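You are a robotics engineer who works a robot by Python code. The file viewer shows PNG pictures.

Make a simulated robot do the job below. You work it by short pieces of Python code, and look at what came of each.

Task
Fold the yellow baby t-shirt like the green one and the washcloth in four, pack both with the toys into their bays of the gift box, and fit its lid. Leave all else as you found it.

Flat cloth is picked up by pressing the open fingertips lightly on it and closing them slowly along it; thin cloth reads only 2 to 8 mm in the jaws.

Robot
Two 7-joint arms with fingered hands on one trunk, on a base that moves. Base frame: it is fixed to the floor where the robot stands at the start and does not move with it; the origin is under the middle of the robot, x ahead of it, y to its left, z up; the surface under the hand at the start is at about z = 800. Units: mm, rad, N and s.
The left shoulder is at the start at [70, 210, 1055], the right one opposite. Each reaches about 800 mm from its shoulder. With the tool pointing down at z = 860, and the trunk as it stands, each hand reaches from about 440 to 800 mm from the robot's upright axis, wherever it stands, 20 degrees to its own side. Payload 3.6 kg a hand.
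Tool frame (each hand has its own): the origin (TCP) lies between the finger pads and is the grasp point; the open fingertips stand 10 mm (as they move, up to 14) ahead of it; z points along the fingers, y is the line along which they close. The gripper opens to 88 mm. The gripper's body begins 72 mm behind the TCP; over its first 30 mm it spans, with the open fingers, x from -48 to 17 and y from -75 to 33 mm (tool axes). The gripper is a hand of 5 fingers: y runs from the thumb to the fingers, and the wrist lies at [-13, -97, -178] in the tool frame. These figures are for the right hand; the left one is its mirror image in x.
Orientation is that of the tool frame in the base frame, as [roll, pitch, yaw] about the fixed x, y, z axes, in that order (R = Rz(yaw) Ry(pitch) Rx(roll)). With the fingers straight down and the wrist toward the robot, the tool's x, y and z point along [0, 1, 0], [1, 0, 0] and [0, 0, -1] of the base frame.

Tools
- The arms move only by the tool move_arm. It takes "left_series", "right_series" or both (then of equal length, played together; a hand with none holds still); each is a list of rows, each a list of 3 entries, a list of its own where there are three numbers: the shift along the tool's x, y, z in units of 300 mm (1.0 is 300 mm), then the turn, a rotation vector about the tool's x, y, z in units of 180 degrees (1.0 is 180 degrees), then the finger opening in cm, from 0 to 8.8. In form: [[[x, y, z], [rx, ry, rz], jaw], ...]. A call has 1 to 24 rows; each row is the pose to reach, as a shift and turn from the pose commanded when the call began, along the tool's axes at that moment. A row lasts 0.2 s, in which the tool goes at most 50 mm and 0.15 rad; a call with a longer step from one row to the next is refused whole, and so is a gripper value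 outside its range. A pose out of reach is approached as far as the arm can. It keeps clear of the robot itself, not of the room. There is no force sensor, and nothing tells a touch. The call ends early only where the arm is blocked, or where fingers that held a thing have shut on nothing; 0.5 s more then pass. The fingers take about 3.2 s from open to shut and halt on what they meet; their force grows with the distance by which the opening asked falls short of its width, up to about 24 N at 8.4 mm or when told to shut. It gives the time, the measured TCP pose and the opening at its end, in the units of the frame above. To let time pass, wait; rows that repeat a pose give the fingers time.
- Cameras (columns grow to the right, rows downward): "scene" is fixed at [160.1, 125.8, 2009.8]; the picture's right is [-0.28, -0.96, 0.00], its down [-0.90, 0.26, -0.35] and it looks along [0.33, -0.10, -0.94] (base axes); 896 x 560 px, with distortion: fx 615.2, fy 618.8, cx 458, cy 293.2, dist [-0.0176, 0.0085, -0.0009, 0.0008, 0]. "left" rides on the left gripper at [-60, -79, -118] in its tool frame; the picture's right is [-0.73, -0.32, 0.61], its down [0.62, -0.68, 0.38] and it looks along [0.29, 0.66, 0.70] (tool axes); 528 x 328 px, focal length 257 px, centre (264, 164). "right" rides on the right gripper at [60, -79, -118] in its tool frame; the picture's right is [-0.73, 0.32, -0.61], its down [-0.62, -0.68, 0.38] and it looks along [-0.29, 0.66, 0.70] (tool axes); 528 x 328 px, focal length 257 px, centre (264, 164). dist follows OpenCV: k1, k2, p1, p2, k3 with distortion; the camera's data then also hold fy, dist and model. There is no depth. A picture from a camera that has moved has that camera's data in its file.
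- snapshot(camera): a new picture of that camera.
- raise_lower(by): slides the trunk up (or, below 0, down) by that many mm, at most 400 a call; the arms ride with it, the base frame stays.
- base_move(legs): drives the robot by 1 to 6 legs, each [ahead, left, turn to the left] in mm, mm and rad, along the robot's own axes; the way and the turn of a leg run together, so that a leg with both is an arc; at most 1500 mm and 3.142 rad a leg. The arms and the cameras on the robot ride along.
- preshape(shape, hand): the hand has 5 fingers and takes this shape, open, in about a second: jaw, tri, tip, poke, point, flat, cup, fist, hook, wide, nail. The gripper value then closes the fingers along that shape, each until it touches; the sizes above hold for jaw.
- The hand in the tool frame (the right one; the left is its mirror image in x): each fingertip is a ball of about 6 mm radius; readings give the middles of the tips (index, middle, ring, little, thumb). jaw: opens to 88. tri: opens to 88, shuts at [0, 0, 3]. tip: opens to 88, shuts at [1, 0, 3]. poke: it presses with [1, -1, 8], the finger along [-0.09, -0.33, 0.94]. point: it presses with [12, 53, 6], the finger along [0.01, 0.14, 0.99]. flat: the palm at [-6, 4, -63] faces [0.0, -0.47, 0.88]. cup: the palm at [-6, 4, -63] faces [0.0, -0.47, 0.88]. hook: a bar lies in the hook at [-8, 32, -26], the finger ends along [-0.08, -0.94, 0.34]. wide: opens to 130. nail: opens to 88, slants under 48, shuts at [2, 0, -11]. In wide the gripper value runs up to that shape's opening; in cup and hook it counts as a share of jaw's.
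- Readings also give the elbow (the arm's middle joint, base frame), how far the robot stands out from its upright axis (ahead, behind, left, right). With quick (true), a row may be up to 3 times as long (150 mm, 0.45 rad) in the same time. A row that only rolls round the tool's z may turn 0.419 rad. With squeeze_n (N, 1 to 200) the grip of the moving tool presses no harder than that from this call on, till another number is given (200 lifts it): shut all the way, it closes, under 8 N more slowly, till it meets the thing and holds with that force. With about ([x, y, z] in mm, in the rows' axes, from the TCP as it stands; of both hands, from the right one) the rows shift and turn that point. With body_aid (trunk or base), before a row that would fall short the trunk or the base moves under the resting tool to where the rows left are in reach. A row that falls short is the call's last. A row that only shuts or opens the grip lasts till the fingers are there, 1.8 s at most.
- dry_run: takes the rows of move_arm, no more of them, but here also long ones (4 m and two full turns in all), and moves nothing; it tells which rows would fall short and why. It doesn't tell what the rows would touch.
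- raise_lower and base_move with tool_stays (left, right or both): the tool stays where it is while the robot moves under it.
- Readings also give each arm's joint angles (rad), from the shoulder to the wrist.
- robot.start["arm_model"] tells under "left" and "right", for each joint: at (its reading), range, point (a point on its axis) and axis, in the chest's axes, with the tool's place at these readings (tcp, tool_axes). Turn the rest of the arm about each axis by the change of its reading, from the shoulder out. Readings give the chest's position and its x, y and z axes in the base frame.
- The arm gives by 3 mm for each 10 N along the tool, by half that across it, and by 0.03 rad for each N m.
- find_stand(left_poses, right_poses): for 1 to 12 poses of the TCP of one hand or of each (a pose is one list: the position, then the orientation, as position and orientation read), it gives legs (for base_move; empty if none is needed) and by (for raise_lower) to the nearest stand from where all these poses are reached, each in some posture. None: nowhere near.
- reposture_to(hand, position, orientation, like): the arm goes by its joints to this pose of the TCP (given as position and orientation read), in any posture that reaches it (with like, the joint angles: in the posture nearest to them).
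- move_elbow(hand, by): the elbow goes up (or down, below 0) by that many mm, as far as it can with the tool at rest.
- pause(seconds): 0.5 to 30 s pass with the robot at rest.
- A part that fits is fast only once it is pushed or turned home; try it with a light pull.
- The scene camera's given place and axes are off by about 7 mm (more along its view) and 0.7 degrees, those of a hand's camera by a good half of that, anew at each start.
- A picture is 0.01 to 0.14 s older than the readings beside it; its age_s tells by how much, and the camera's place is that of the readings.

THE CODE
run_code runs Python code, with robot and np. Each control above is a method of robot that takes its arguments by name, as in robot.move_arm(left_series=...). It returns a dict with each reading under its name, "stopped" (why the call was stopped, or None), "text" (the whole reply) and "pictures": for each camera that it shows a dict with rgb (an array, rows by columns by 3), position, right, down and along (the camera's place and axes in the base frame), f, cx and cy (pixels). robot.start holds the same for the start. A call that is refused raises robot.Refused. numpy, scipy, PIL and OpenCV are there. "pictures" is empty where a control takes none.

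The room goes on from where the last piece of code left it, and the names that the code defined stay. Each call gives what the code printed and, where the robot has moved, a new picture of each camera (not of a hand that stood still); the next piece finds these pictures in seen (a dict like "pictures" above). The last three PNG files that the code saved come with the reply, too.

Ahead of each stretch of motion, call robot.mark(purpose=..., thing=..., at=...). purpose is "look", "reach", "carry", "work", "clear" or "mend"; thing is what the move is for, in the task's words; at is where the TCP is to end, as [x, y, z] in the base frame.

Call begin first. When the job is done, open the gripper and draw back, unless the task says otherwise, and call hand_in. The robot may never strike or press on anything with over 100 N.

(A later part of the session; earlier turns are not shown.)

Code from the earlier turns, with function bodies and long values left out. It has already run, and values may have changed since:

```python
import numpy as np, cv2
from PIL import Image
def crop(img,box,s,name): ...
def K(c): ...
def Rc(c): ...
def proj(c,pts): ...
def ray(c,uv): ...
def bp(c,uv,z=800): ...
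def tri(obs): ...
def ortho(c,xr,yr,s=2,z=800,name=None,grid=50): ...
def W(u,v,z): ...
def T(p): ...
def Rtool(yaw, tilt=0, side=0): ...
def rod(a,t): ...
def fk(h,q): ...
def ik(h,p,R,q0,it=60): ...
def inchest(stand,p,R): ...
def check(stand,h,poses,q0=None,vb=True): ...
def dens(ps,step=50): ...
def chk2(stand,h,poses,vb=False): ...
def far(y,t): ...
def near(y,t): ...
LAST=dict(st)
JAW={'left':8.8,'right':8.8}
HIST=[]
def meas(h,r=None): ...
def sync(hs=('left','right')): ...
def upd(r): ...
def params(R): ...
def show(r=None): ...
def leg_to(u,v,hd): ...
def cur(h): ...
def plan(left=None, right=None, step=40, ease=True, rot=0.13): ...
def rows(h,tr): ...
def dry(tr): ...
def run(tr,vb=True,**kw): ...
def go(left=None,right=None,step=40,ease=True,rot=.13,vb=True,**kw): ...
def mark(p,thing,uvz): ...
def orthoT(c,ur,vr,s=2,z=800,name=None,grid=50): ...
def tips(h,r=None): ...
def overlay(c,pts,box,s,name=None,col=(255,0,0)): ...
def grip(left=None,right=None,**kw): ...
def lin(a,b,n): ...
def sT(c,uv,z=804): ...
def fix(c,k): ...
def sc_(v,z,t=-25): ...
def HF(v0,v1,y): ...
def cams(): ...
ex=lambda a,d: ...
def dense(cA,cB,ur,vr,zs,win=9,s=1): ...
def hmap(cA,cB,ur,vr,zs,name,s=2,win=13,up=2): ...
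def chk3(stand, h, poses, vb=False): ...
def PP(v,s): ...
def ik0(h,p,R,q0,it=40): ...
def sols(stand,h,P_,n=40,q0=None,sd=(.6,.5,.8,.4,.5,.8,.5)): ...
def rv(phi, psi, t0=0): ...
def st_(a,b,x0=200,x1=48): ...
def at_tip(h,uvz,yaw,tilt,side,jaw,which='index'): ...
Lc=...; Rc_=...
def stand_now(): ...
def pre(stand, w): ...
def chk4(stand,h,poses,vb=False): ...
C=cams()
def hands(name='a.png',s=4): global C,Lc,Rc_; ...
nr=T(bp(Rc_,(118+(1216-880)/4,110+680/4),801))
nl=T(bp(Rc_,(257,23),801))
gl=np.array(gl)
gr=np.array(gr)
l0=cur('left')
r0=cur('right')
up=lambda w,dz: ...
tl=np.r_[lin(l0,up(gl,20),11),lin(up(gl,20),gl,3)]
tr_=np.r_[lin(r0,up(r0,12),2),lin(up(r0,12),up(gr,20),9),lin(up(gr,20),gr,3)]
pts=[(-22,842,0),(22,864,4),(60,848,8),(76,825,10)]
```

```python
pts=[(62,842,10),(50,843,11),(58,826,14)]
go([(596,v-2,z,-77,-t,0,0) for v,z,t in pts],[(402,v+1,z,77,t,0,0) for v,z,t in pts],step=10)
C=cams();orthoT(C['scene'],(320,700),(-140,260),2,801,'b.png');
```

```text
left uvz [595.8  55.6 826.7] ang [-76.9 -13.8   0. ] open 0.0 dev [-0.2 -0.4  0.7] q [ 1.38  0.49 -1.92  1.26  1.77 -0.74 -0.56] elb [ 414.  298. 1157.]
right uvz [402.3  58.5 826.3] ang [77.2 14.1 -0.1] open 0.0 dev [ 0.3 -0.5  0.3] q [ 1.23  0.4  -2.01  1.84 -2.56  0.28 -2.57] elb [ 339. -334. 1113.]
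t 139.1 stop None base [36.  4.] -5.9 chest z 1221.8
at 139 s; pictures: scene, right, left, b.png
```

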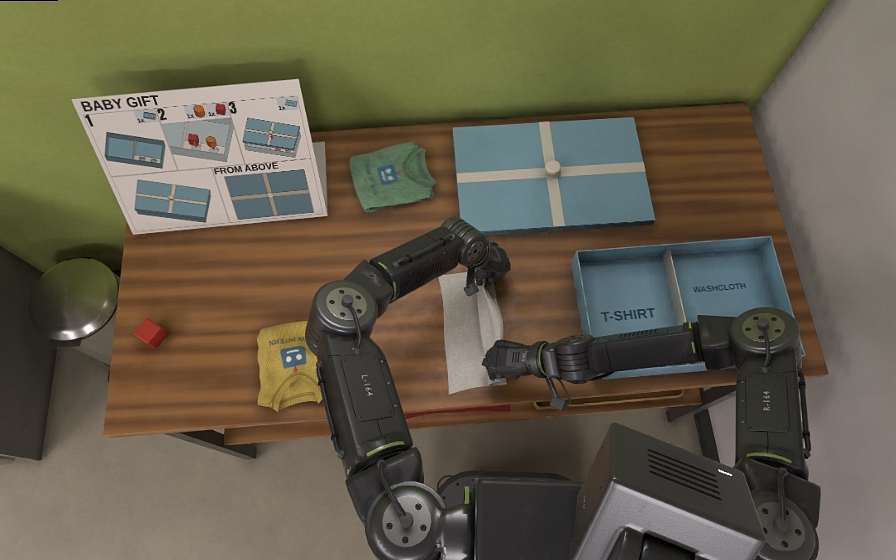

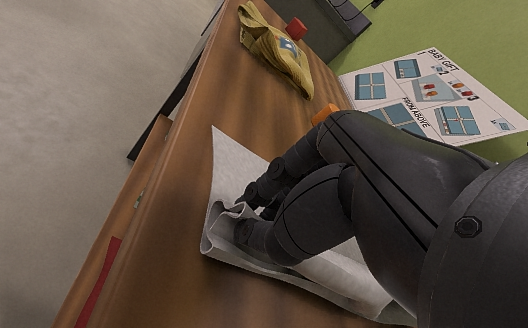

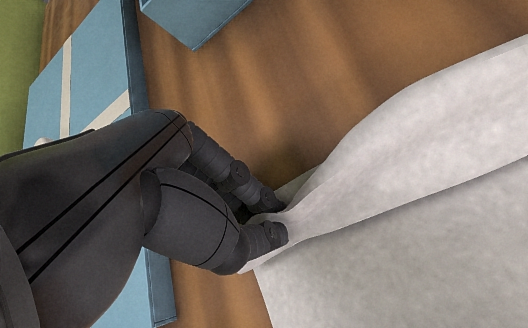

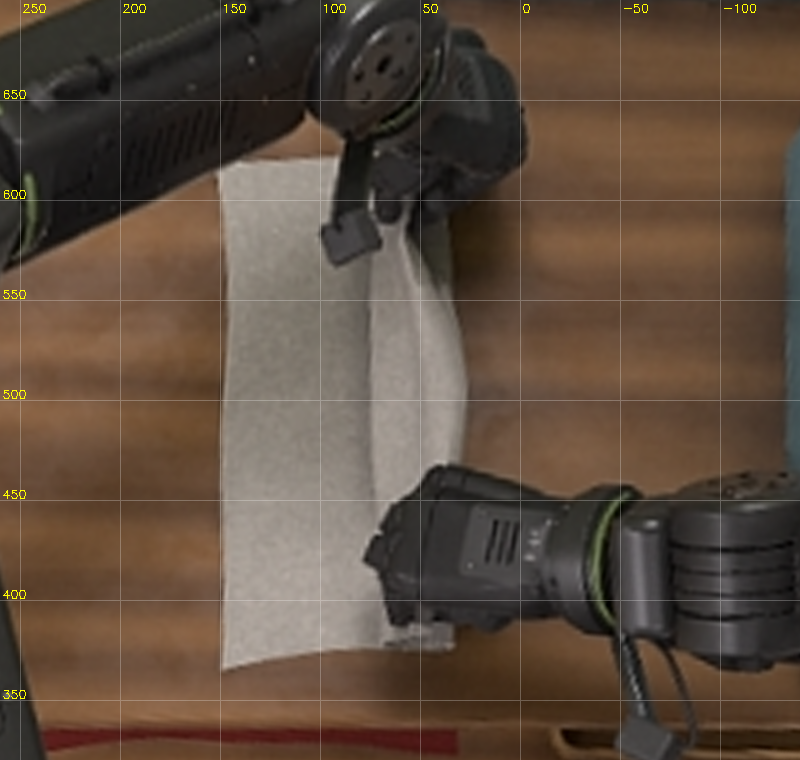

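```python
l0=cur('left');r0=cur('right')
la=l0+[0,0,16,0,-6,0,5];ra=r0+[0,4,16,0,6,0,5]
tl=lin(l0,la,8);tr_=lin(r0,ra,8);tl[:,6]=5;tr_[:,6]=5
run({'left':tl,'right':tr_})
hands()
orthoT(C['scene'],(320,700),(-140,260),2,801,'b.png');
```

```text
left uvz [595.4  55.5 843. ] ang [-76.9 -19.8  -0.1] open 50.6 dev [-0.6 -0.5  1. ] q [ 1.45  0.43 -1.98  1.25  1.76 -0.83 -0.49] elb [ 422.  283. 1176.]
right uvz [401.5  61.8 842. ] ang [77.2 20.   0. ] open 49.0 dev [-0.5 -1.2  0. ] q [ 1.17  0.47 -1.94  1.87 -2.62  0.22 -2.58] elb [ 326. -349. 1101.]
t 141.3 stop None base [36.  4.] -5.9 chest z 1221.9
at 141 s; pictures: scene, right, left, a.png, b.png
```

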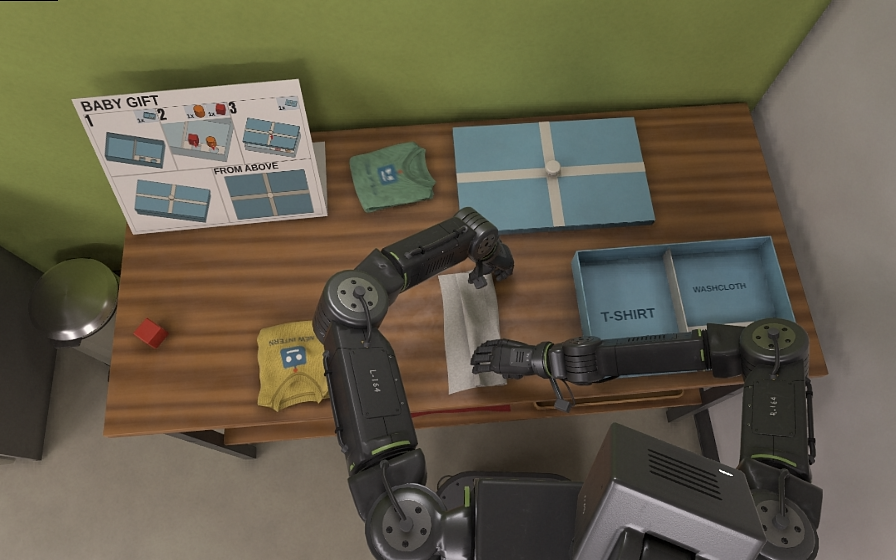

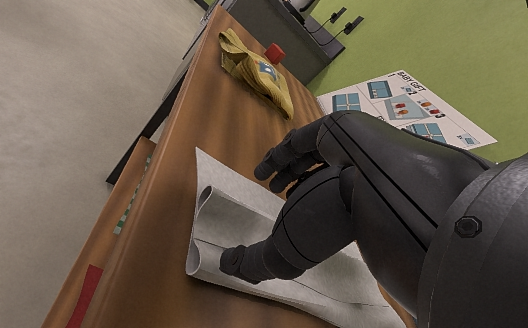

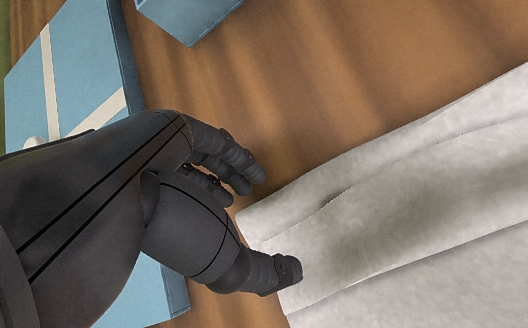

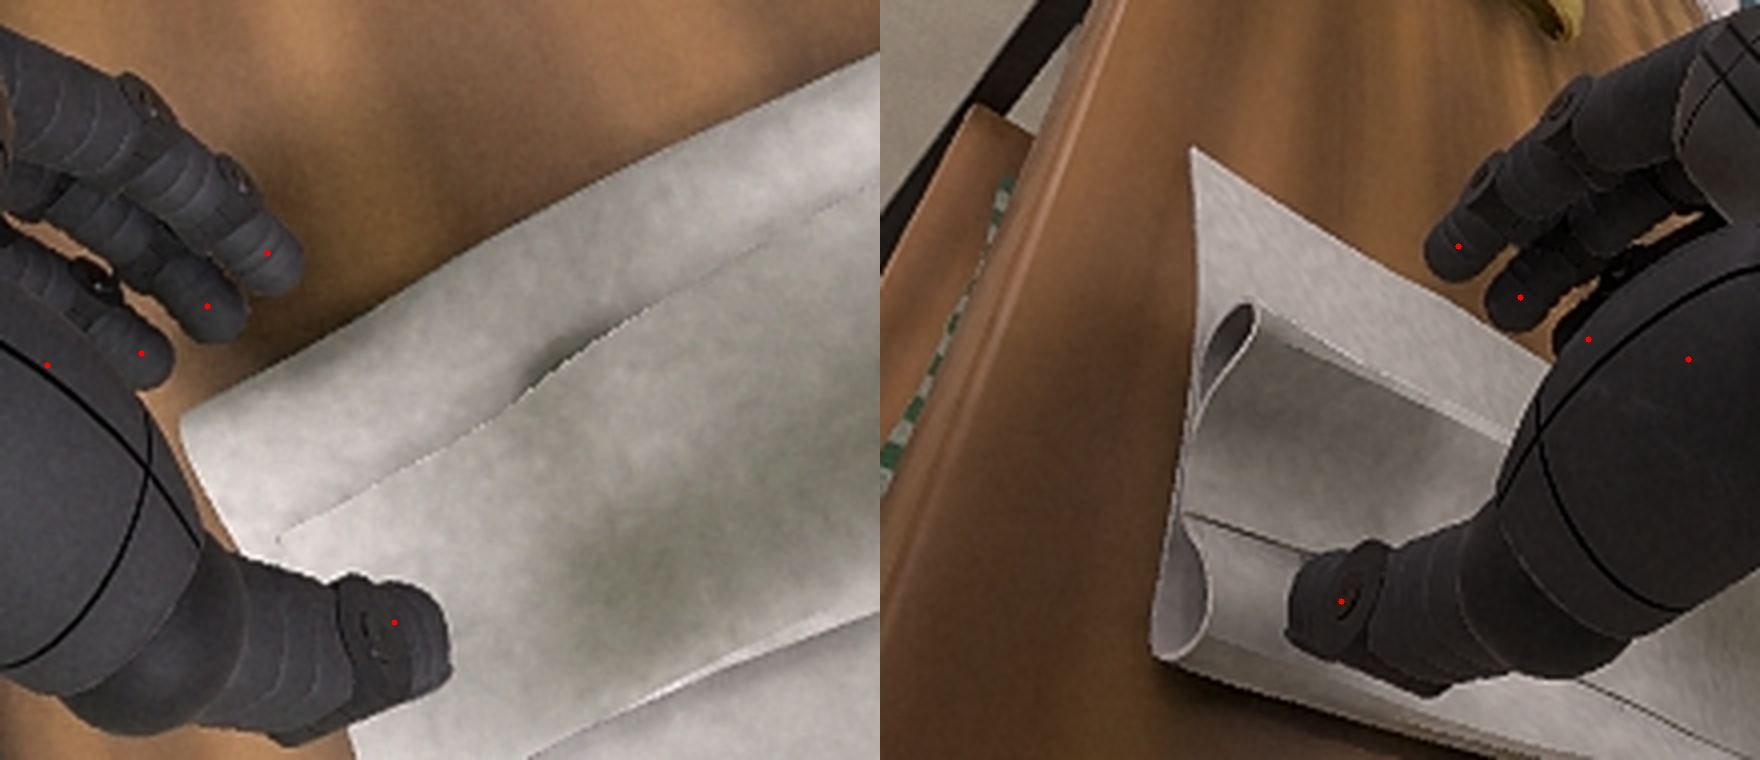

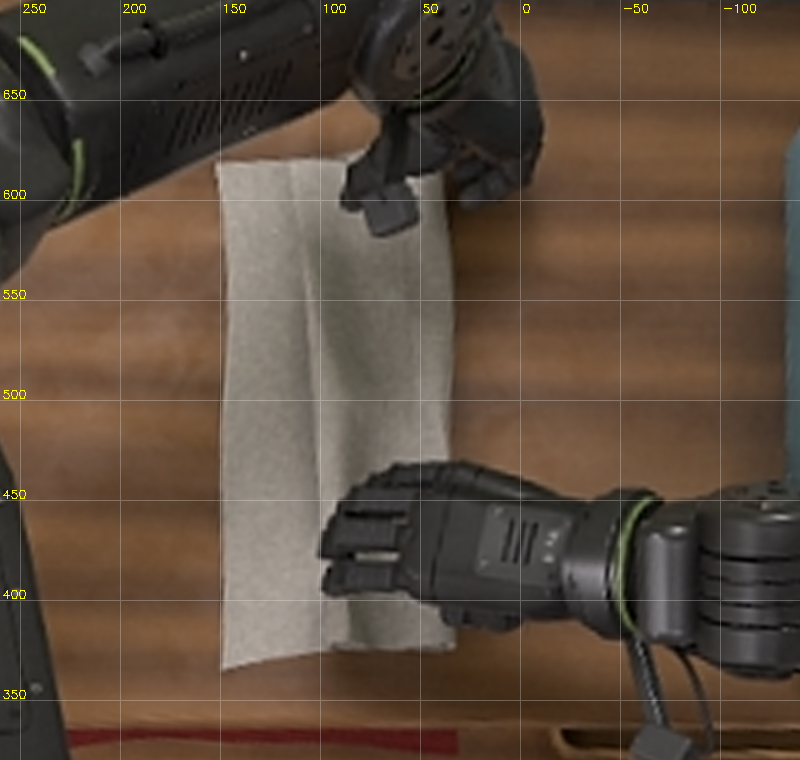

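```python
for nm,c,uvs,z in[('Redge',Rc_,[(1186,514),(1300,550),(1590,680),(1760,760)],804),('Rfold',Rc_,[(1160,656),(1400,715)],804),('Rbend',Rc_,[(1252,304),(1500,435)],810),('Rleft',Rc_,[(1192,148),(1540,355)],801)]:
    print(nm,[T(bp(c,(118+(x-880)/4,110+y/4),z)).round().tolist() for x,y in uvs])
for nm,c,uvs,z in[('Ledge',Lc,[(278,541),(500,410),(650,310),(860,190)],804),('Lfold',Lc,[(185,410),(500,235),(870,55)],807),('Lbend',Lc,[(530,755),(870,612)],806)]:
    print(nm,[T(bp(c,(190+x/4,110+y/4),z)).round().tolist() for x,y in uvs])
```

```text
Redge [[385.0, 57.0, 804.0], [407.0, 60.0, 804.0], [478.0, 58.0, 804.0], [534.0, 57.0, 804.0]]
Rfold [[384.0, 35.0, 804.0], [428.0, 38.0, 804.0]]
Rbend [[389.0, 101.0, 810.0], [454.0, 103.0, 810.0]]
Rleft [[375.0, 147.0, 801.0], [486.0, 151.0, 801.0]]
Ledge [[627.0, 70.0, 804.0], [577.0, 63.0, 804.0], [547.0, 57.0, 804.0], [512.0, 52.0, 804.0]]
Lfold [[635.0, 40.0, 807.0], [564.0, 35.0, 807.0], [502.0, 35.0, 807.0]]
Lbend [[594.0, 115.0, 806.0], [538.0, 108.0, 806.0]]
at 141 s; pictures: none, as the robot has not moved
```

```python
mark('mend','washcloth',(420,95,809))
def L_(j,z,t=0): return np.array([580,46+j*5+6,z,-85,t,0,j])
def R_(j,z,t=0): return np.array([420,44+j*5+6,z,85,t,0,j])
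l0=cur('left');r0=cur('right')
tl=np.r_[lin(l0,L_(1.5,828),7),lin(L_(1.5,828),L_(1.5,809),3)];tr_=np.r_[lin(r0,R_(1.3,828),7),lin(R_(1.3,828),R_(1.3,809),3)]
tl[:,6]=1.5;tr_[:,6]=1.3
run({'left':tl,'right':tr_})
print(T(tips('left')).round().tolist(),T(tips('right')).round().tolist())
hands()
```

```text
left uvz [579.5  59.6 811.7] ang [-85.    0.1  -0.2] open 15.8 dev [-0.5  0.1  2.7] q [ 1.19  0.61 -1.73  1.28  1.96 -0.68 -1.02] elb [ 388.  335. 1120.]
right uvz [420.2  57.  812.1] ang [84.9  0.1  0.1] open 13.4 dev [0.2 0.5 3.1] q [ 1.61  0.02 -2.44  1.67 -2.18  0.07 -2.53] elb [ 387. -229. 1213.]
t 143.7 stop None base [36.  4.] -5.9 chest z 1222.2
[[575.0, 47.0, 809.0], [592.0, 48.0, 808.0], [604.0, 48.0, 811.0], [617.0, 47.0, 822.0], [578.0, 74.0, 810.0]] [[417.0, 69.0, 809.0], [430.0, 68.0, 808.0], [444.0, 68.0, 812.0], [457.0, 69.0, 822.0], [421.0, 44.0, 810.0]]
at 144 s; pictures: scene, right, left, a.png
```

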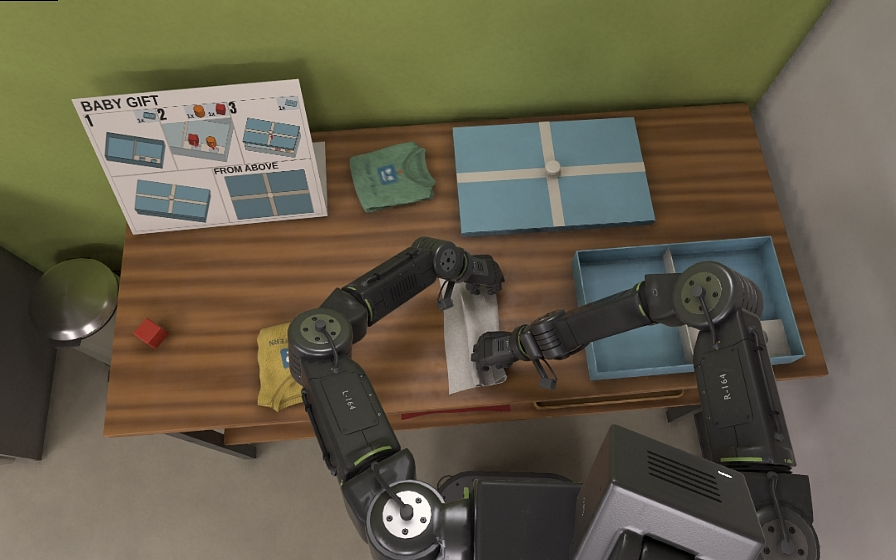

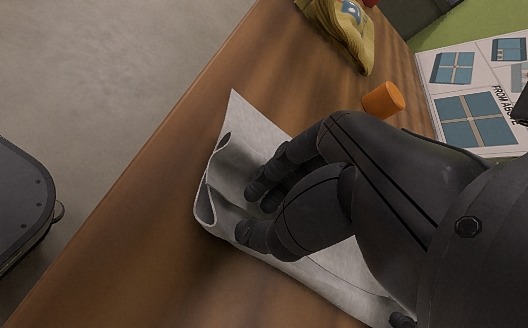

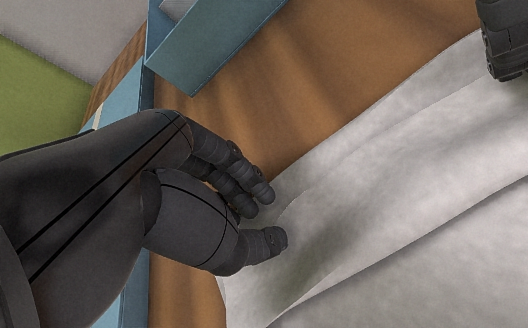

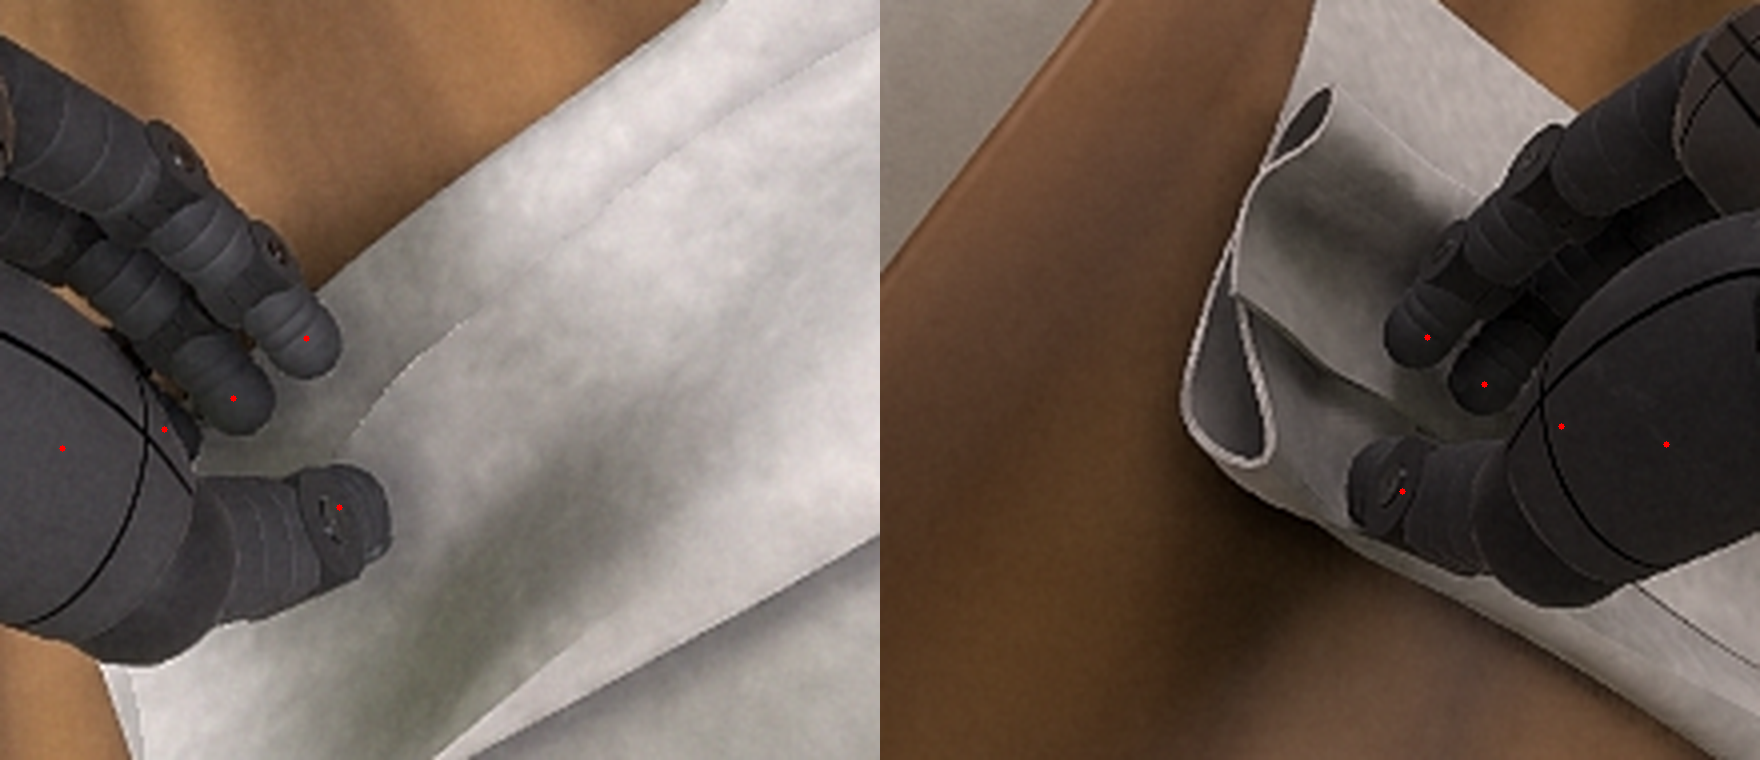

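```python
js=np.linspace(1.8,8.8,15)
tl=np.array([L_(j,808.5-(j-1.5)*.15,np.degrees(1.0/(j*10+12))) for j in js]);tr_=np.array([R_(j,808.5-(j-1.5)*.15,np.degrees(2.5/(j*10+12))) for j in js])
run({'left':tl,'right':tr_})
print(T(tips('left')).round().tolist(),T(tips('right')).round().tolist())
hands()
orthoT(C['scene'],(320,700),(-140,260),2,801,'b.png');
```

```text
left uvz [579.5  96.3 809.3] ang [-84.8   0.6   0.2] open 81.4 dev [-0.5  0.3  1.9] q [ 1.19  0.7  -1.71  1.31  2.01 -0.7  -1.11] elb [ 377.  359. 1119.]
right uvz [420.2  94.6 809.4] ang [85.3  1.2 -0.4] open 81.0 dev [0.2 0.6 2. ] q [ 1.58 -0.05 -2.39  1.6  -2.07  0.1  -2.62] elb [ 388. -206. 1199.]
t 147.5 stop None base [36.  4.] -5.9 chest z 1217.2
[[579.0, 47.0, 808.0], [593.0, 47.0, 807.0], [607.0, 48.0, 809.0], [620.0, 55.0, 825.0], [575.0, 145.0, 807.0]] [[419.0, 145.0, 808.0], [434.0, 145.0, 808.0], [449.0, 142.0, 810.0], [458.0, 137.0, 825.0], [414.0, 44.0, 808.0]]
at 149 s; pictures: scene, right, left, a.png, b.png
```

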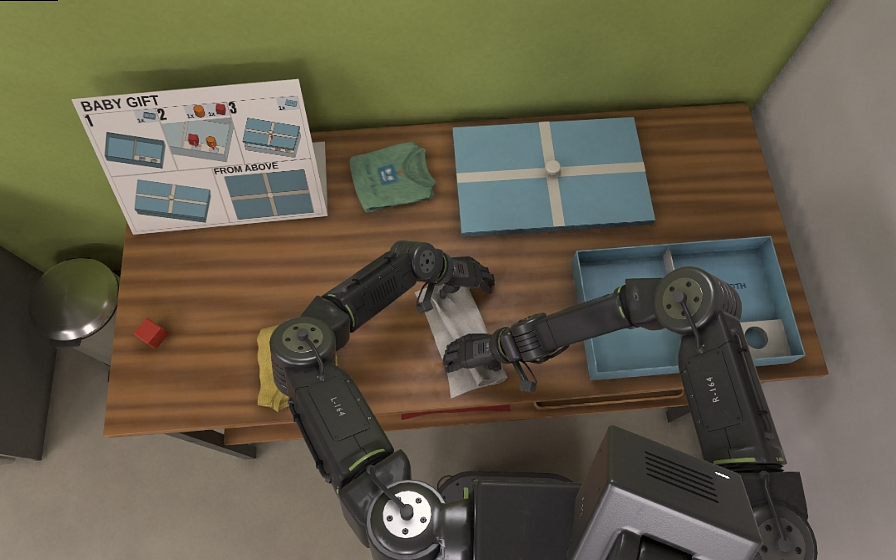

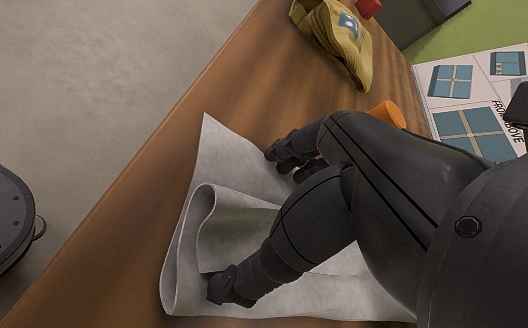

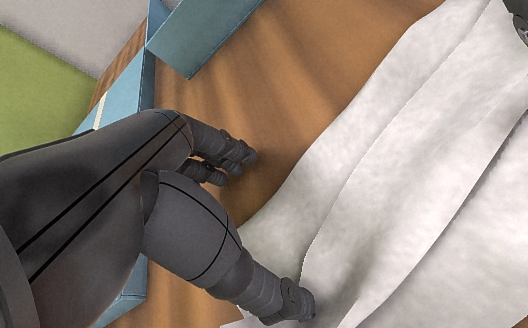

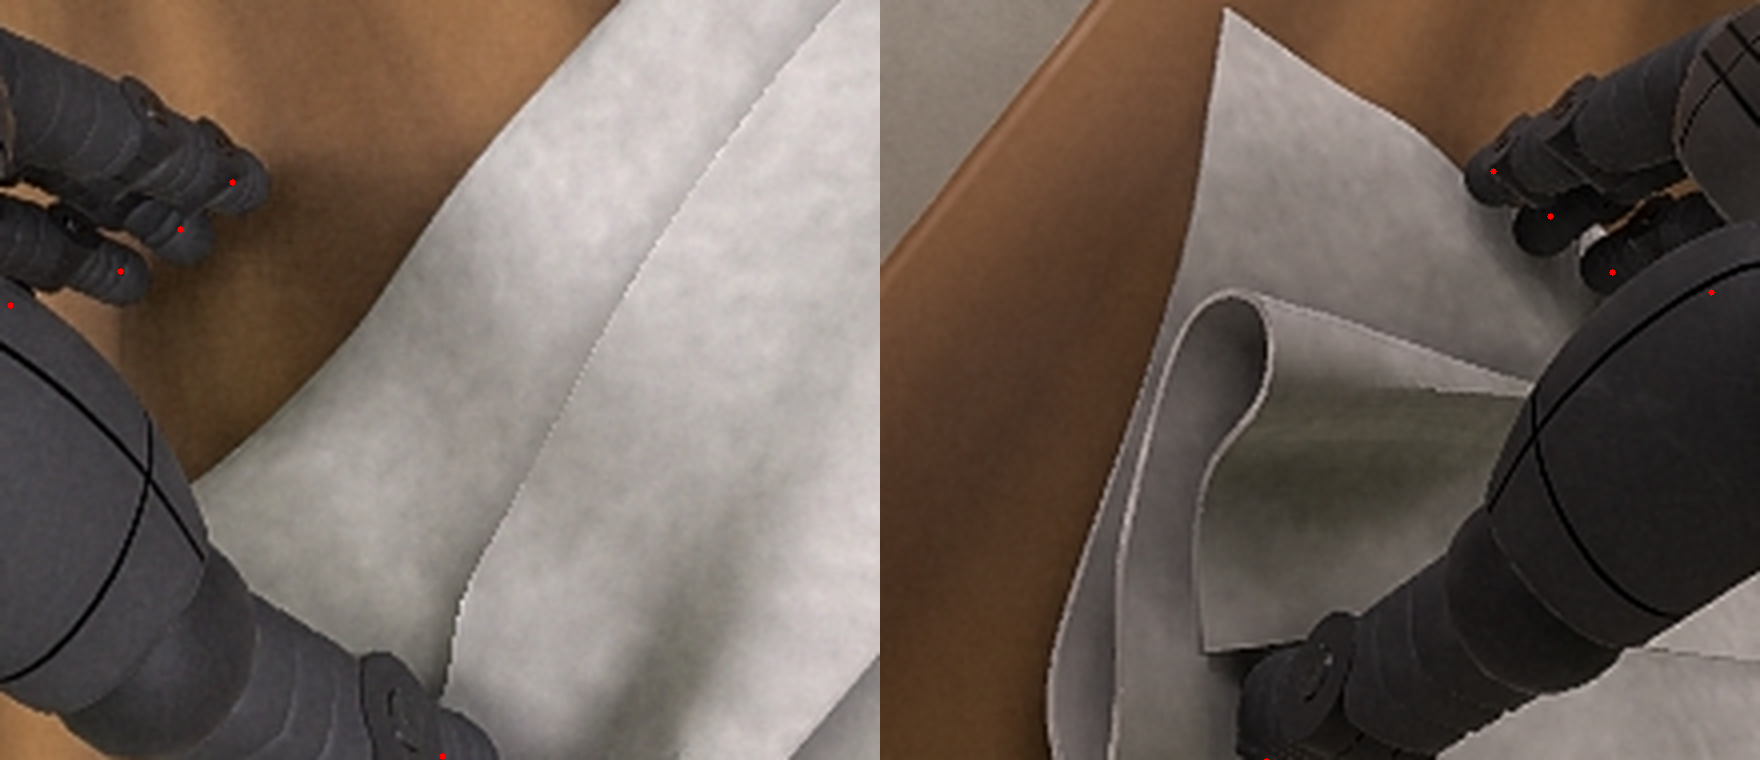

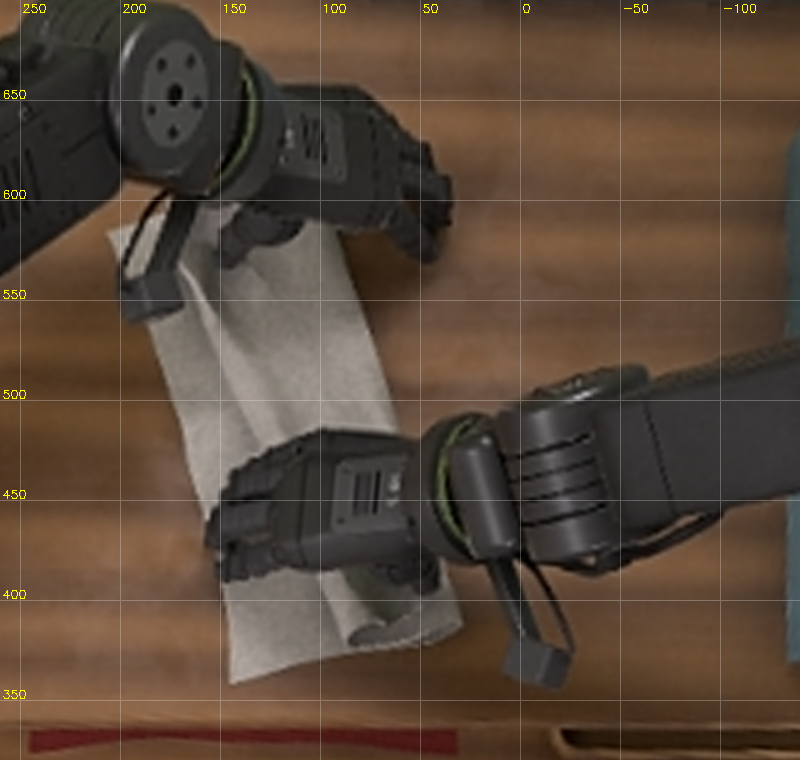

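```python
def bpl(c,uvs,z): return [T(bp(c,uv,z)).round().tolist()[:2] for uv in uvs]
print('Redge',bpl(Rc_,[(199,273),(225,270),(305,273),(345,276)],805))
print('Rfold',bpl(Rc_,[(166,314),(250,318),(330,320),(410,322)],804))
print('Rbend',bpl(Rc_,[(205,183),(280,205)],815),'left',bpl(Rc_,[(204,112),(265,152)],801))
print('Ledge',bpl(Lc,[(301,283),(306,257),(345,185),(400,111),(470,30)],804))
print('Lfold',bpl(Lc,[(240,228),(280,190),(345,111),(440,5)],806))
print('Lbend',bpl(Lc,[(360,327),(410,275),(470,190),(526,130)],808))
Image.fromarray(np.hstack([orthoT(C[k],(340,660),(0,240),2.6,805,grid=20) for k in('scene','left','right')])).save('a.png')
```

```text
Redge [[403.0, 52.0], [415.0, 59.0], [470.0, 81.0], [510.0, 95.0]]
Rfold [[396.0, 33.0], [438.0, 45.0], [498.0, 63.0], [598.0, 94.0]]
Rbend [[383.0, 89.0], [432.0, 106.0]] left [[365.0, 143.0], [417.0, 149.0]]
Ledge [[574.0, 138.0], [566.0, 128.0], [531.0, 105.0], [489.0, 86.0], [442.0, 69.0]]
Lfold [[602.0, 93.0], [566.0, 86.0], [509.0, 66.0], [439.0, 45.0]]
Lbend [[553.0, 164.0], [526.0, 154.0], [491.0, 136.0], [464.0, 127.0]]
at 149 s; pictures: a.png
```

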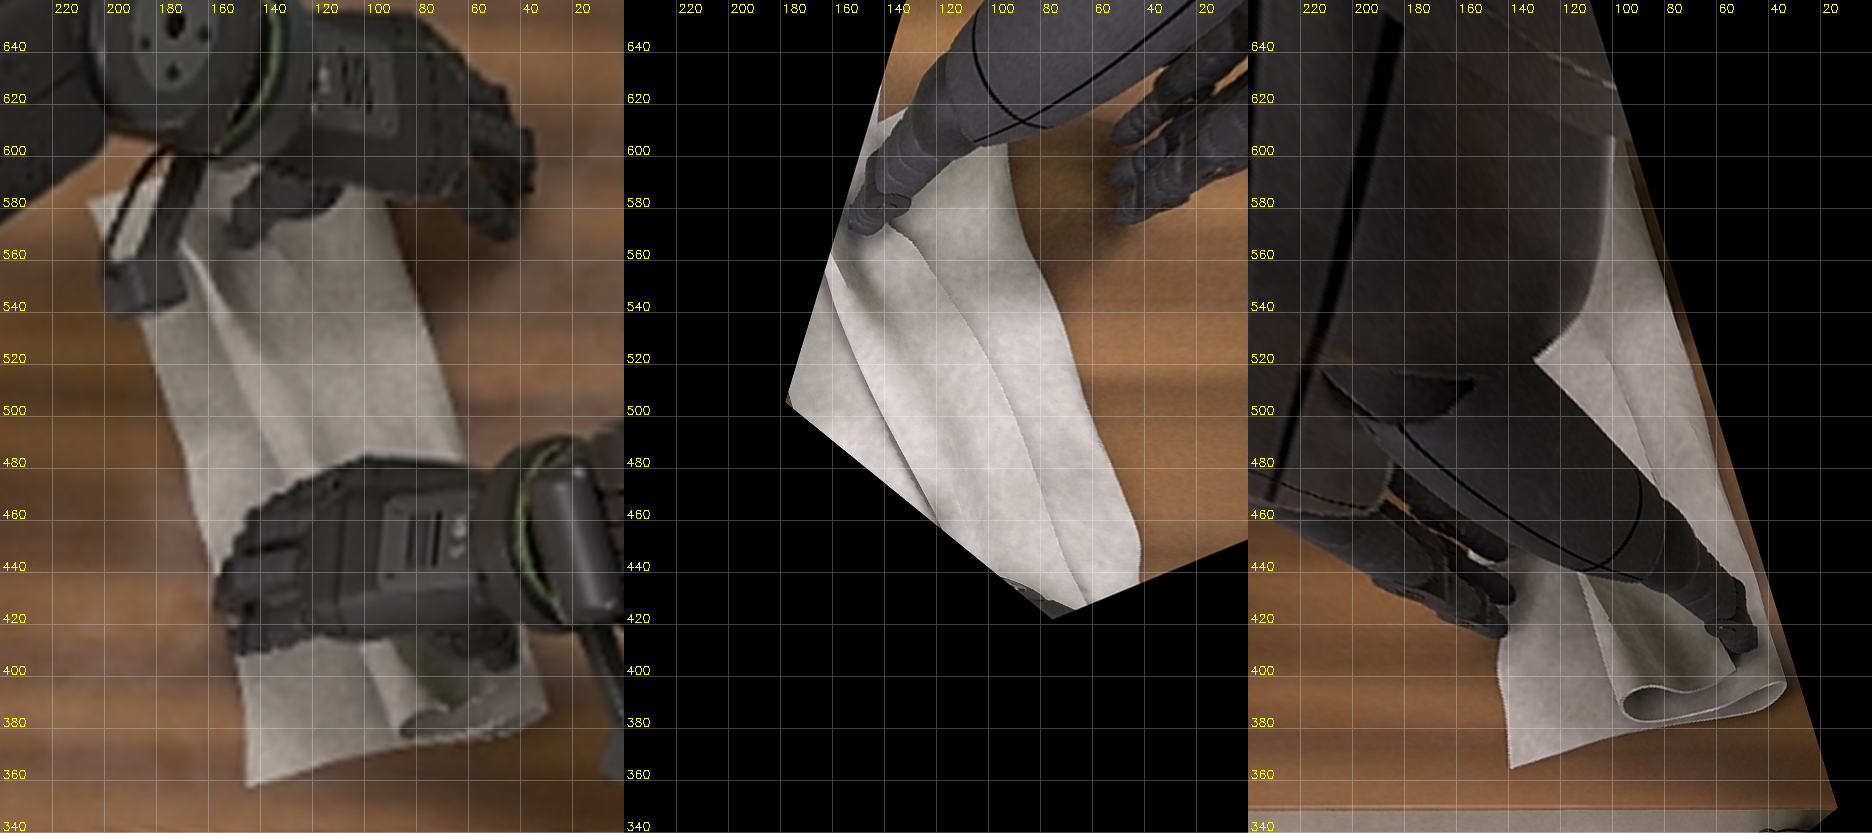

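```python
def LA(j,z,d=-0.6):   # left: fingers pinned
    t=np.degrees(d/(j*10+12));w=np.array(at_tip('left',(574,101,800),-74,0,0,j));w[2]=z;w[4]=t;return w
def RA(j,z,d=1.3):    # right: thumb pinned
    t=np.degrees(d/(j*10+12));w=np.array(at_tip('right',(416,48,800),100,0,0,j,'thumb'));w[2]=z;w[4]=t;return w
print(LA(3.6,806),RA(1.5,806))
l0=cur('left');r0=cur('right')
tl=np.r_[lin(l0,up(l0,22),2),lin(up(l0,22),LA(3.6,830),12),lin(LA(3.6,830),LA(3.6,806),3)]
tr_=np.r_[lin(r0,up(r0,26),2),lin(up(r0,26),RA(1.5,834),12),lin(RA(1.5,834),RA(1.5,806),3)]
tl[1:,6]=3.6;tr_[1:,6]=1.5
r=robot.dry_run(left_series=rows('left',np.r_[tl,[LA(8.8,806)]]),right_series=rows('right',np.r_[tr_,[RA(8.8,806)]]));print(r['text'][:200])
if 'every row' in r['text']:
    run({'left':tl,'right':tr_},squeeze_n=200)
    print(T(tips('left')).round().tolist(),T(tips('right')).round().tolist())
    hands('b.png')
    run({'left':np.array([LA(j,806) for j in np.linspace(4,5.6,5)]),'right':np.array([RA(j,806) for j in np.linspace(2,4,5)])})
    print(T(tips('left')).round().tolist(),T(tips('right')).round().tolist())
    hands()
```

```text
[ 5.72191012e+02  1.25448467e+02  8.06000000e+02 -7.40000000e+01
 -7.16197244e-01  0.00000000e+00  3.60000000e+00] [413.6557496   61.29490467 806.         100.           2.75868568
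   0.           1.5       ]
every row is in reach
left fingertips at the last pose, as now bent (base frame): [[582.0, -14.0, 804.0], [596.0, -14.0, 803.0], [610.0, -13.0, 805.0], [623.0, -9.0, 821.0], [580.0, 83.0, 806.0]]
righ
left uvz [571.7 125.  811. ] ang [-74.3  -0.3   0.2] open 35.8 dev [-0.5 -0.5  5. ] q [ 1.22  0.81 -1.78  1.44  1.89 -0.56 -0.85] elb [ 362.  388. 1131.]
right uvz [413.2  61.7 811.5] ang [99.9  3.  -0.3] open 16.3 dev [-0.5  0.4  5.5] q [ 1.67 -0.08 -2.55  1.58 -2.61 -0.22 -2.21] elb [ 389. -201. 1224.]
t 155.2 stop None base [36.  4.] -5.9 chest z 1218.0
[[573.0, 101.0, 808.0], [586.0, 106.0, 808.0], [600.0, 108.0, 811.0], [613.0, 109.0, 820.0], [565.0, 148.0, 810.0]] [[406.0, 74.0, 809.0], [420.0, 77.0, 809.0], [434.0, 79.0, 812.0], [445.0, 83.0, 822.0], [416.0, 48.0, 809.0]]
left uvz [569.  133.1 810.8] ang [-74.2  -0.6   0.3] open 60.0 dev [-0.4 -2.   4.8] q [ 1.21  0.83 -1.78  1.46  1.89 -0.56 -0.86] elb [ 358.  393. 1132.]
right uvz [411.   73.6 811.2] ang [99.9  1.7 -0.1] open 39.8 dev [-0.5 -0.   5.2] q [ 1.67 -0.12 -2.53  1.57 -2.72 -0.2  -2.06] elb [ 388. -190. 1223.]
t 156.8 stop None base [36.  4.] -5.9 chest z 1217.1
[[574.0, 97.0, 806.0], [587.0, 102.0, 808.0], [600.0, 108.0, 810.0], [612.0, 110.0, 821.0], [559.0, 166.0, 809.0]] [[402.0, 100.0, 809.0], [415.0, 103.0, 810.0], [430.0, 101.0, 812.0], [442.0, 105.0, 822.0], [414.0, 53.0, 809.0]]
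at 158 s; pictures: scene, right, left, b.png, a.png
```

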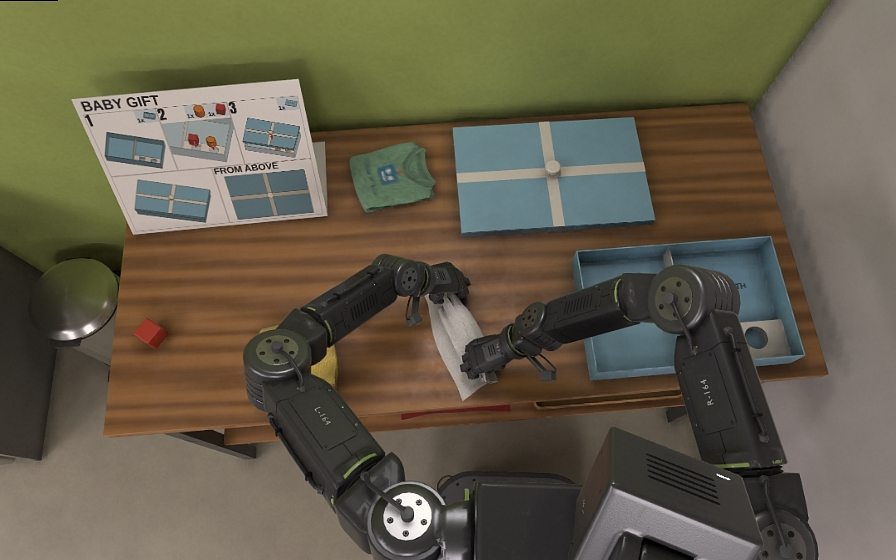

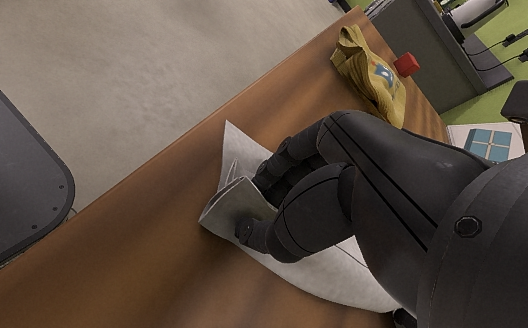

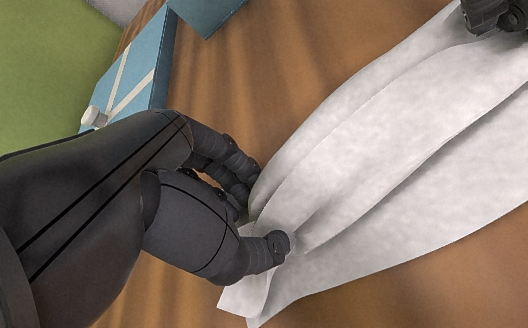

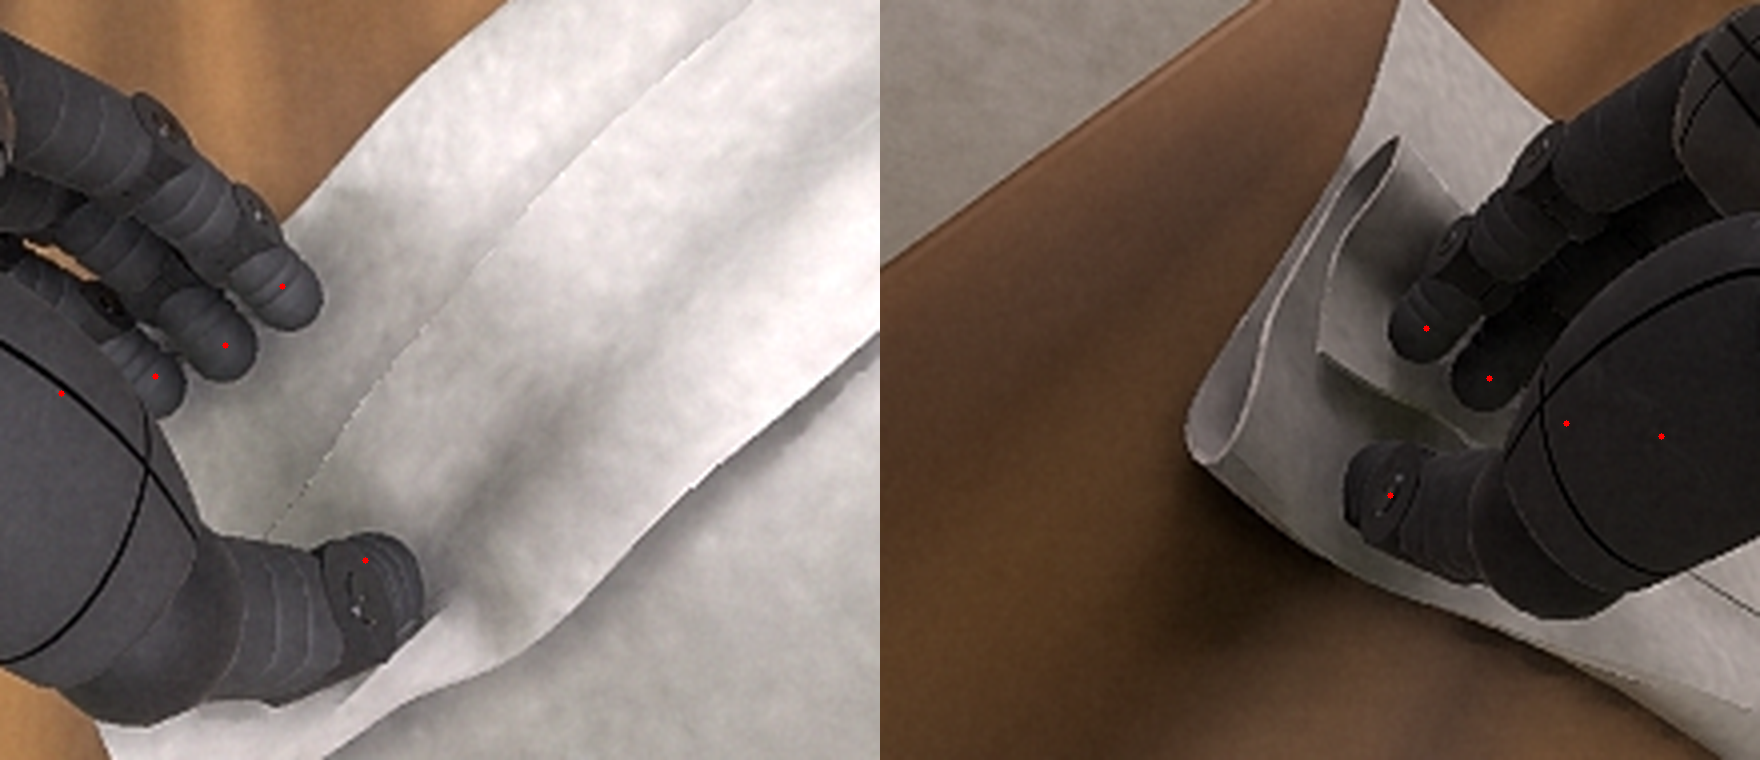

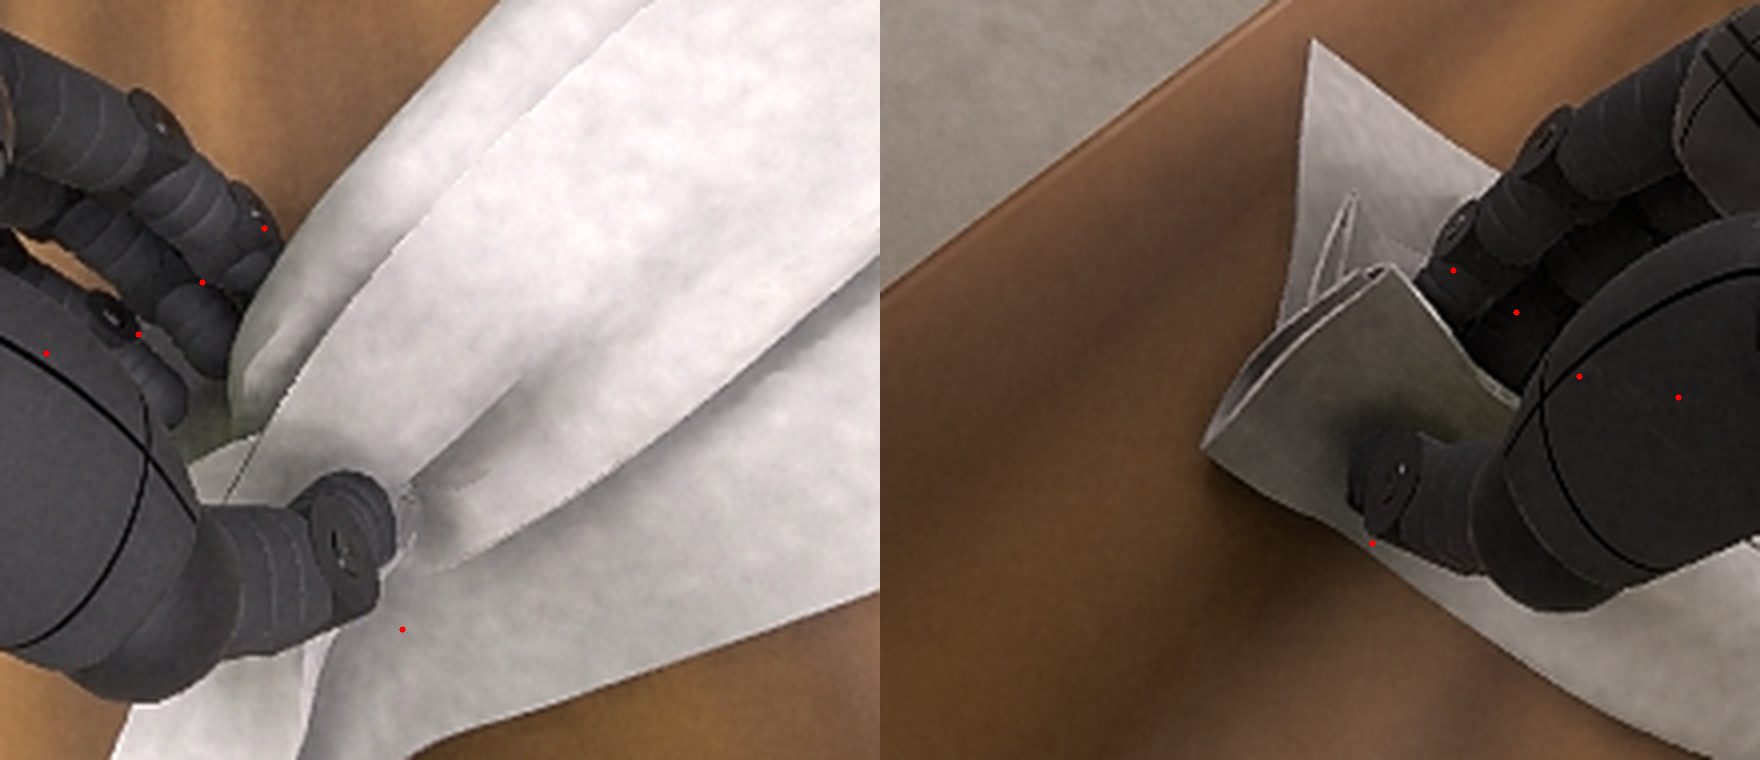

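```python
print(HIST[-1]['text'])
r=robot.snapshot(camera='scene');print(r['text'])
orthoT(fix(r['pictures']['scene'],'scene'),(340,660),(0,260),3,805,'a.png',grid=20);
```

```text
time_s: 156.8
left_position: [584.1, 17.0, 810.8]
left_orientation: [-3.131, -0.005, 0.075]
left_opening: 60.0
left_shape: jaw
left_fingertips: [[-5.3, 36.3, 4.2], [8.8, 34.4, 2.5], [23.4, 33.0, 0.3], [35.6, 33.9, -9.9], [-0.9, -34.9, 2.5]]
left_joint angles: [1.213, 0.833, -1.777, 1.461, 1.887, -0.565, -0.859]
left_elbow: [429.0, 314.0, 1132.0]
right_position: [417.4, -9.8, 811.2]
right_orientation: [3.112, 0.002, 3.114]
right_opening: 39.8
right_shape: jaw
right_fingertips: [[4.6, 27.1, 3.3], [-8.9, 28.3, 2.5], [-23.1, 24.2, 0.1], [-36.2, 25.9, -9.9], [0.4, -21.1, 1.2]]
right_joint angles: [1.669, -0.117, -2.532, 1.569, -2.724, -0.195, -2.065]
right_elbow: [342.0, -263.0, 1223.0]
left joints allow a turn about the tool's z of: [1.222, -0.175]
right joints allow a turn about the tool's z of: [2.443, 0.0]
trunk travel left (down, up): [-753.0, 187.0]
robot x, y, heading: [35.7, -2.9, -0.304]
stands out: [570.0, 270.0, 490.0, 270.0]
chest position: [35.6, 1.1, 1217.1]
chest axes: [[0.9527, -0.304, -0.0008], [0.304, 0.9527, -0.0001], [0.0007, -0.0002, 1.0]]
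taken
at 158 s; pictures: a.png
```

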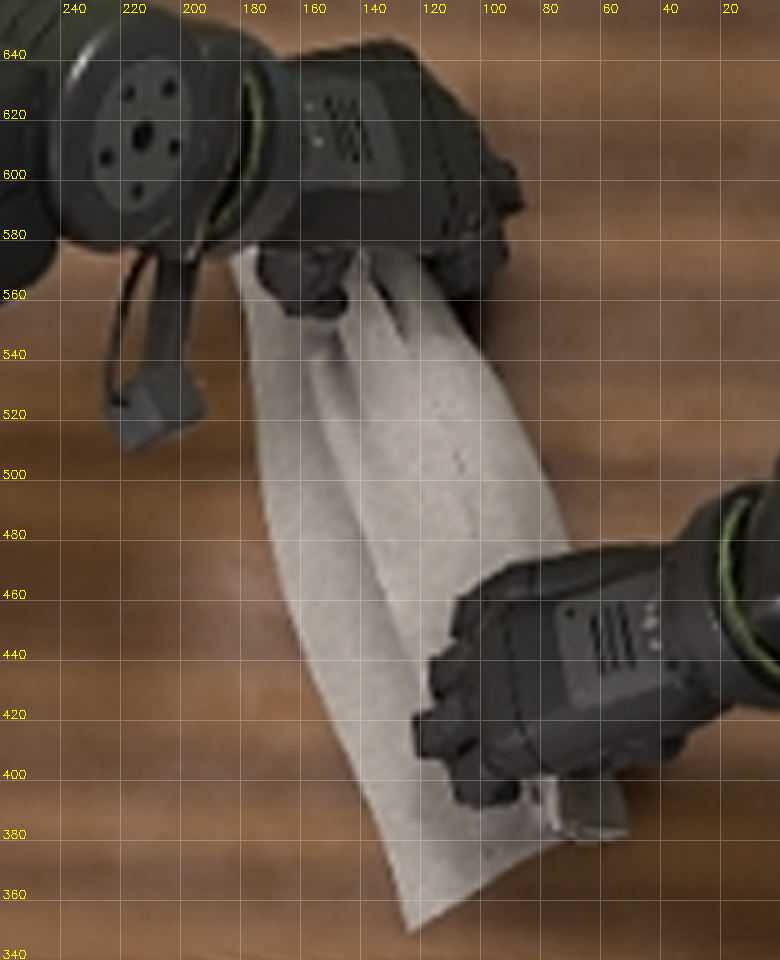

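```python
tl=np.array([LA(5.6,806)]*7+[LA(j,805.5) for j in np.linspace(6.1,8.8,6)]+[LA(8.8,805.5)]*2)
tr_=np.array([RA(4.0,806)]*5+[RA(j,805.5) for j in np.linspace(4.5,8.8,9)]+[RA(8.8,805.5)])
tl[:,6]=8.8;tr_[:,6]=8.8
run({'left':tl,'right':tr_})
print(T(tips('left')).round().tolist(),T(tips('right')).round().tolist())
hands()
orthoT(C['scene'],(340,660),(0,260),3,805,'b.png',grid=20);
```

```text
left uvz [564.6 148.4 809.9] ang [-74.3   0.4   0.4] open 82.6 dev [-0.4 -2.   4.4] q [ 1.18  0.88 -1.75  1.48  1.92 -0.57 -0.92] elb [ 347.  405. 1130.]
right uvz [407.5  96.4 810.1] ang [99.7  1.7 -0.3] open 85.8 dev [ 0.2 -0.9  4.6] q [ 1.65 -0.16 -2.5   1.54 -2.84 -0.17 -1.92] elb [ 387. -174. 1217.]
t 162.6 stop None base [36.  4.] -5.9 chest z 1216.0
[[572.0, 99.0, 809.0], [587.0, 104.0, 807.0], [600.0, 107.0, 811.0], [612.0, 113.0, 826.0], [550.0, 196.0, 809.0]] [[396.0, 139.0, 807.0], [407.0, 149.0, 809.0], [421.0, 149.0, 812.0], [435.0, 148.0, 828.0], [416.0, 47.0, 808.0]]
at 163 s; pictures: scene, right, left, a.png, b.png
```

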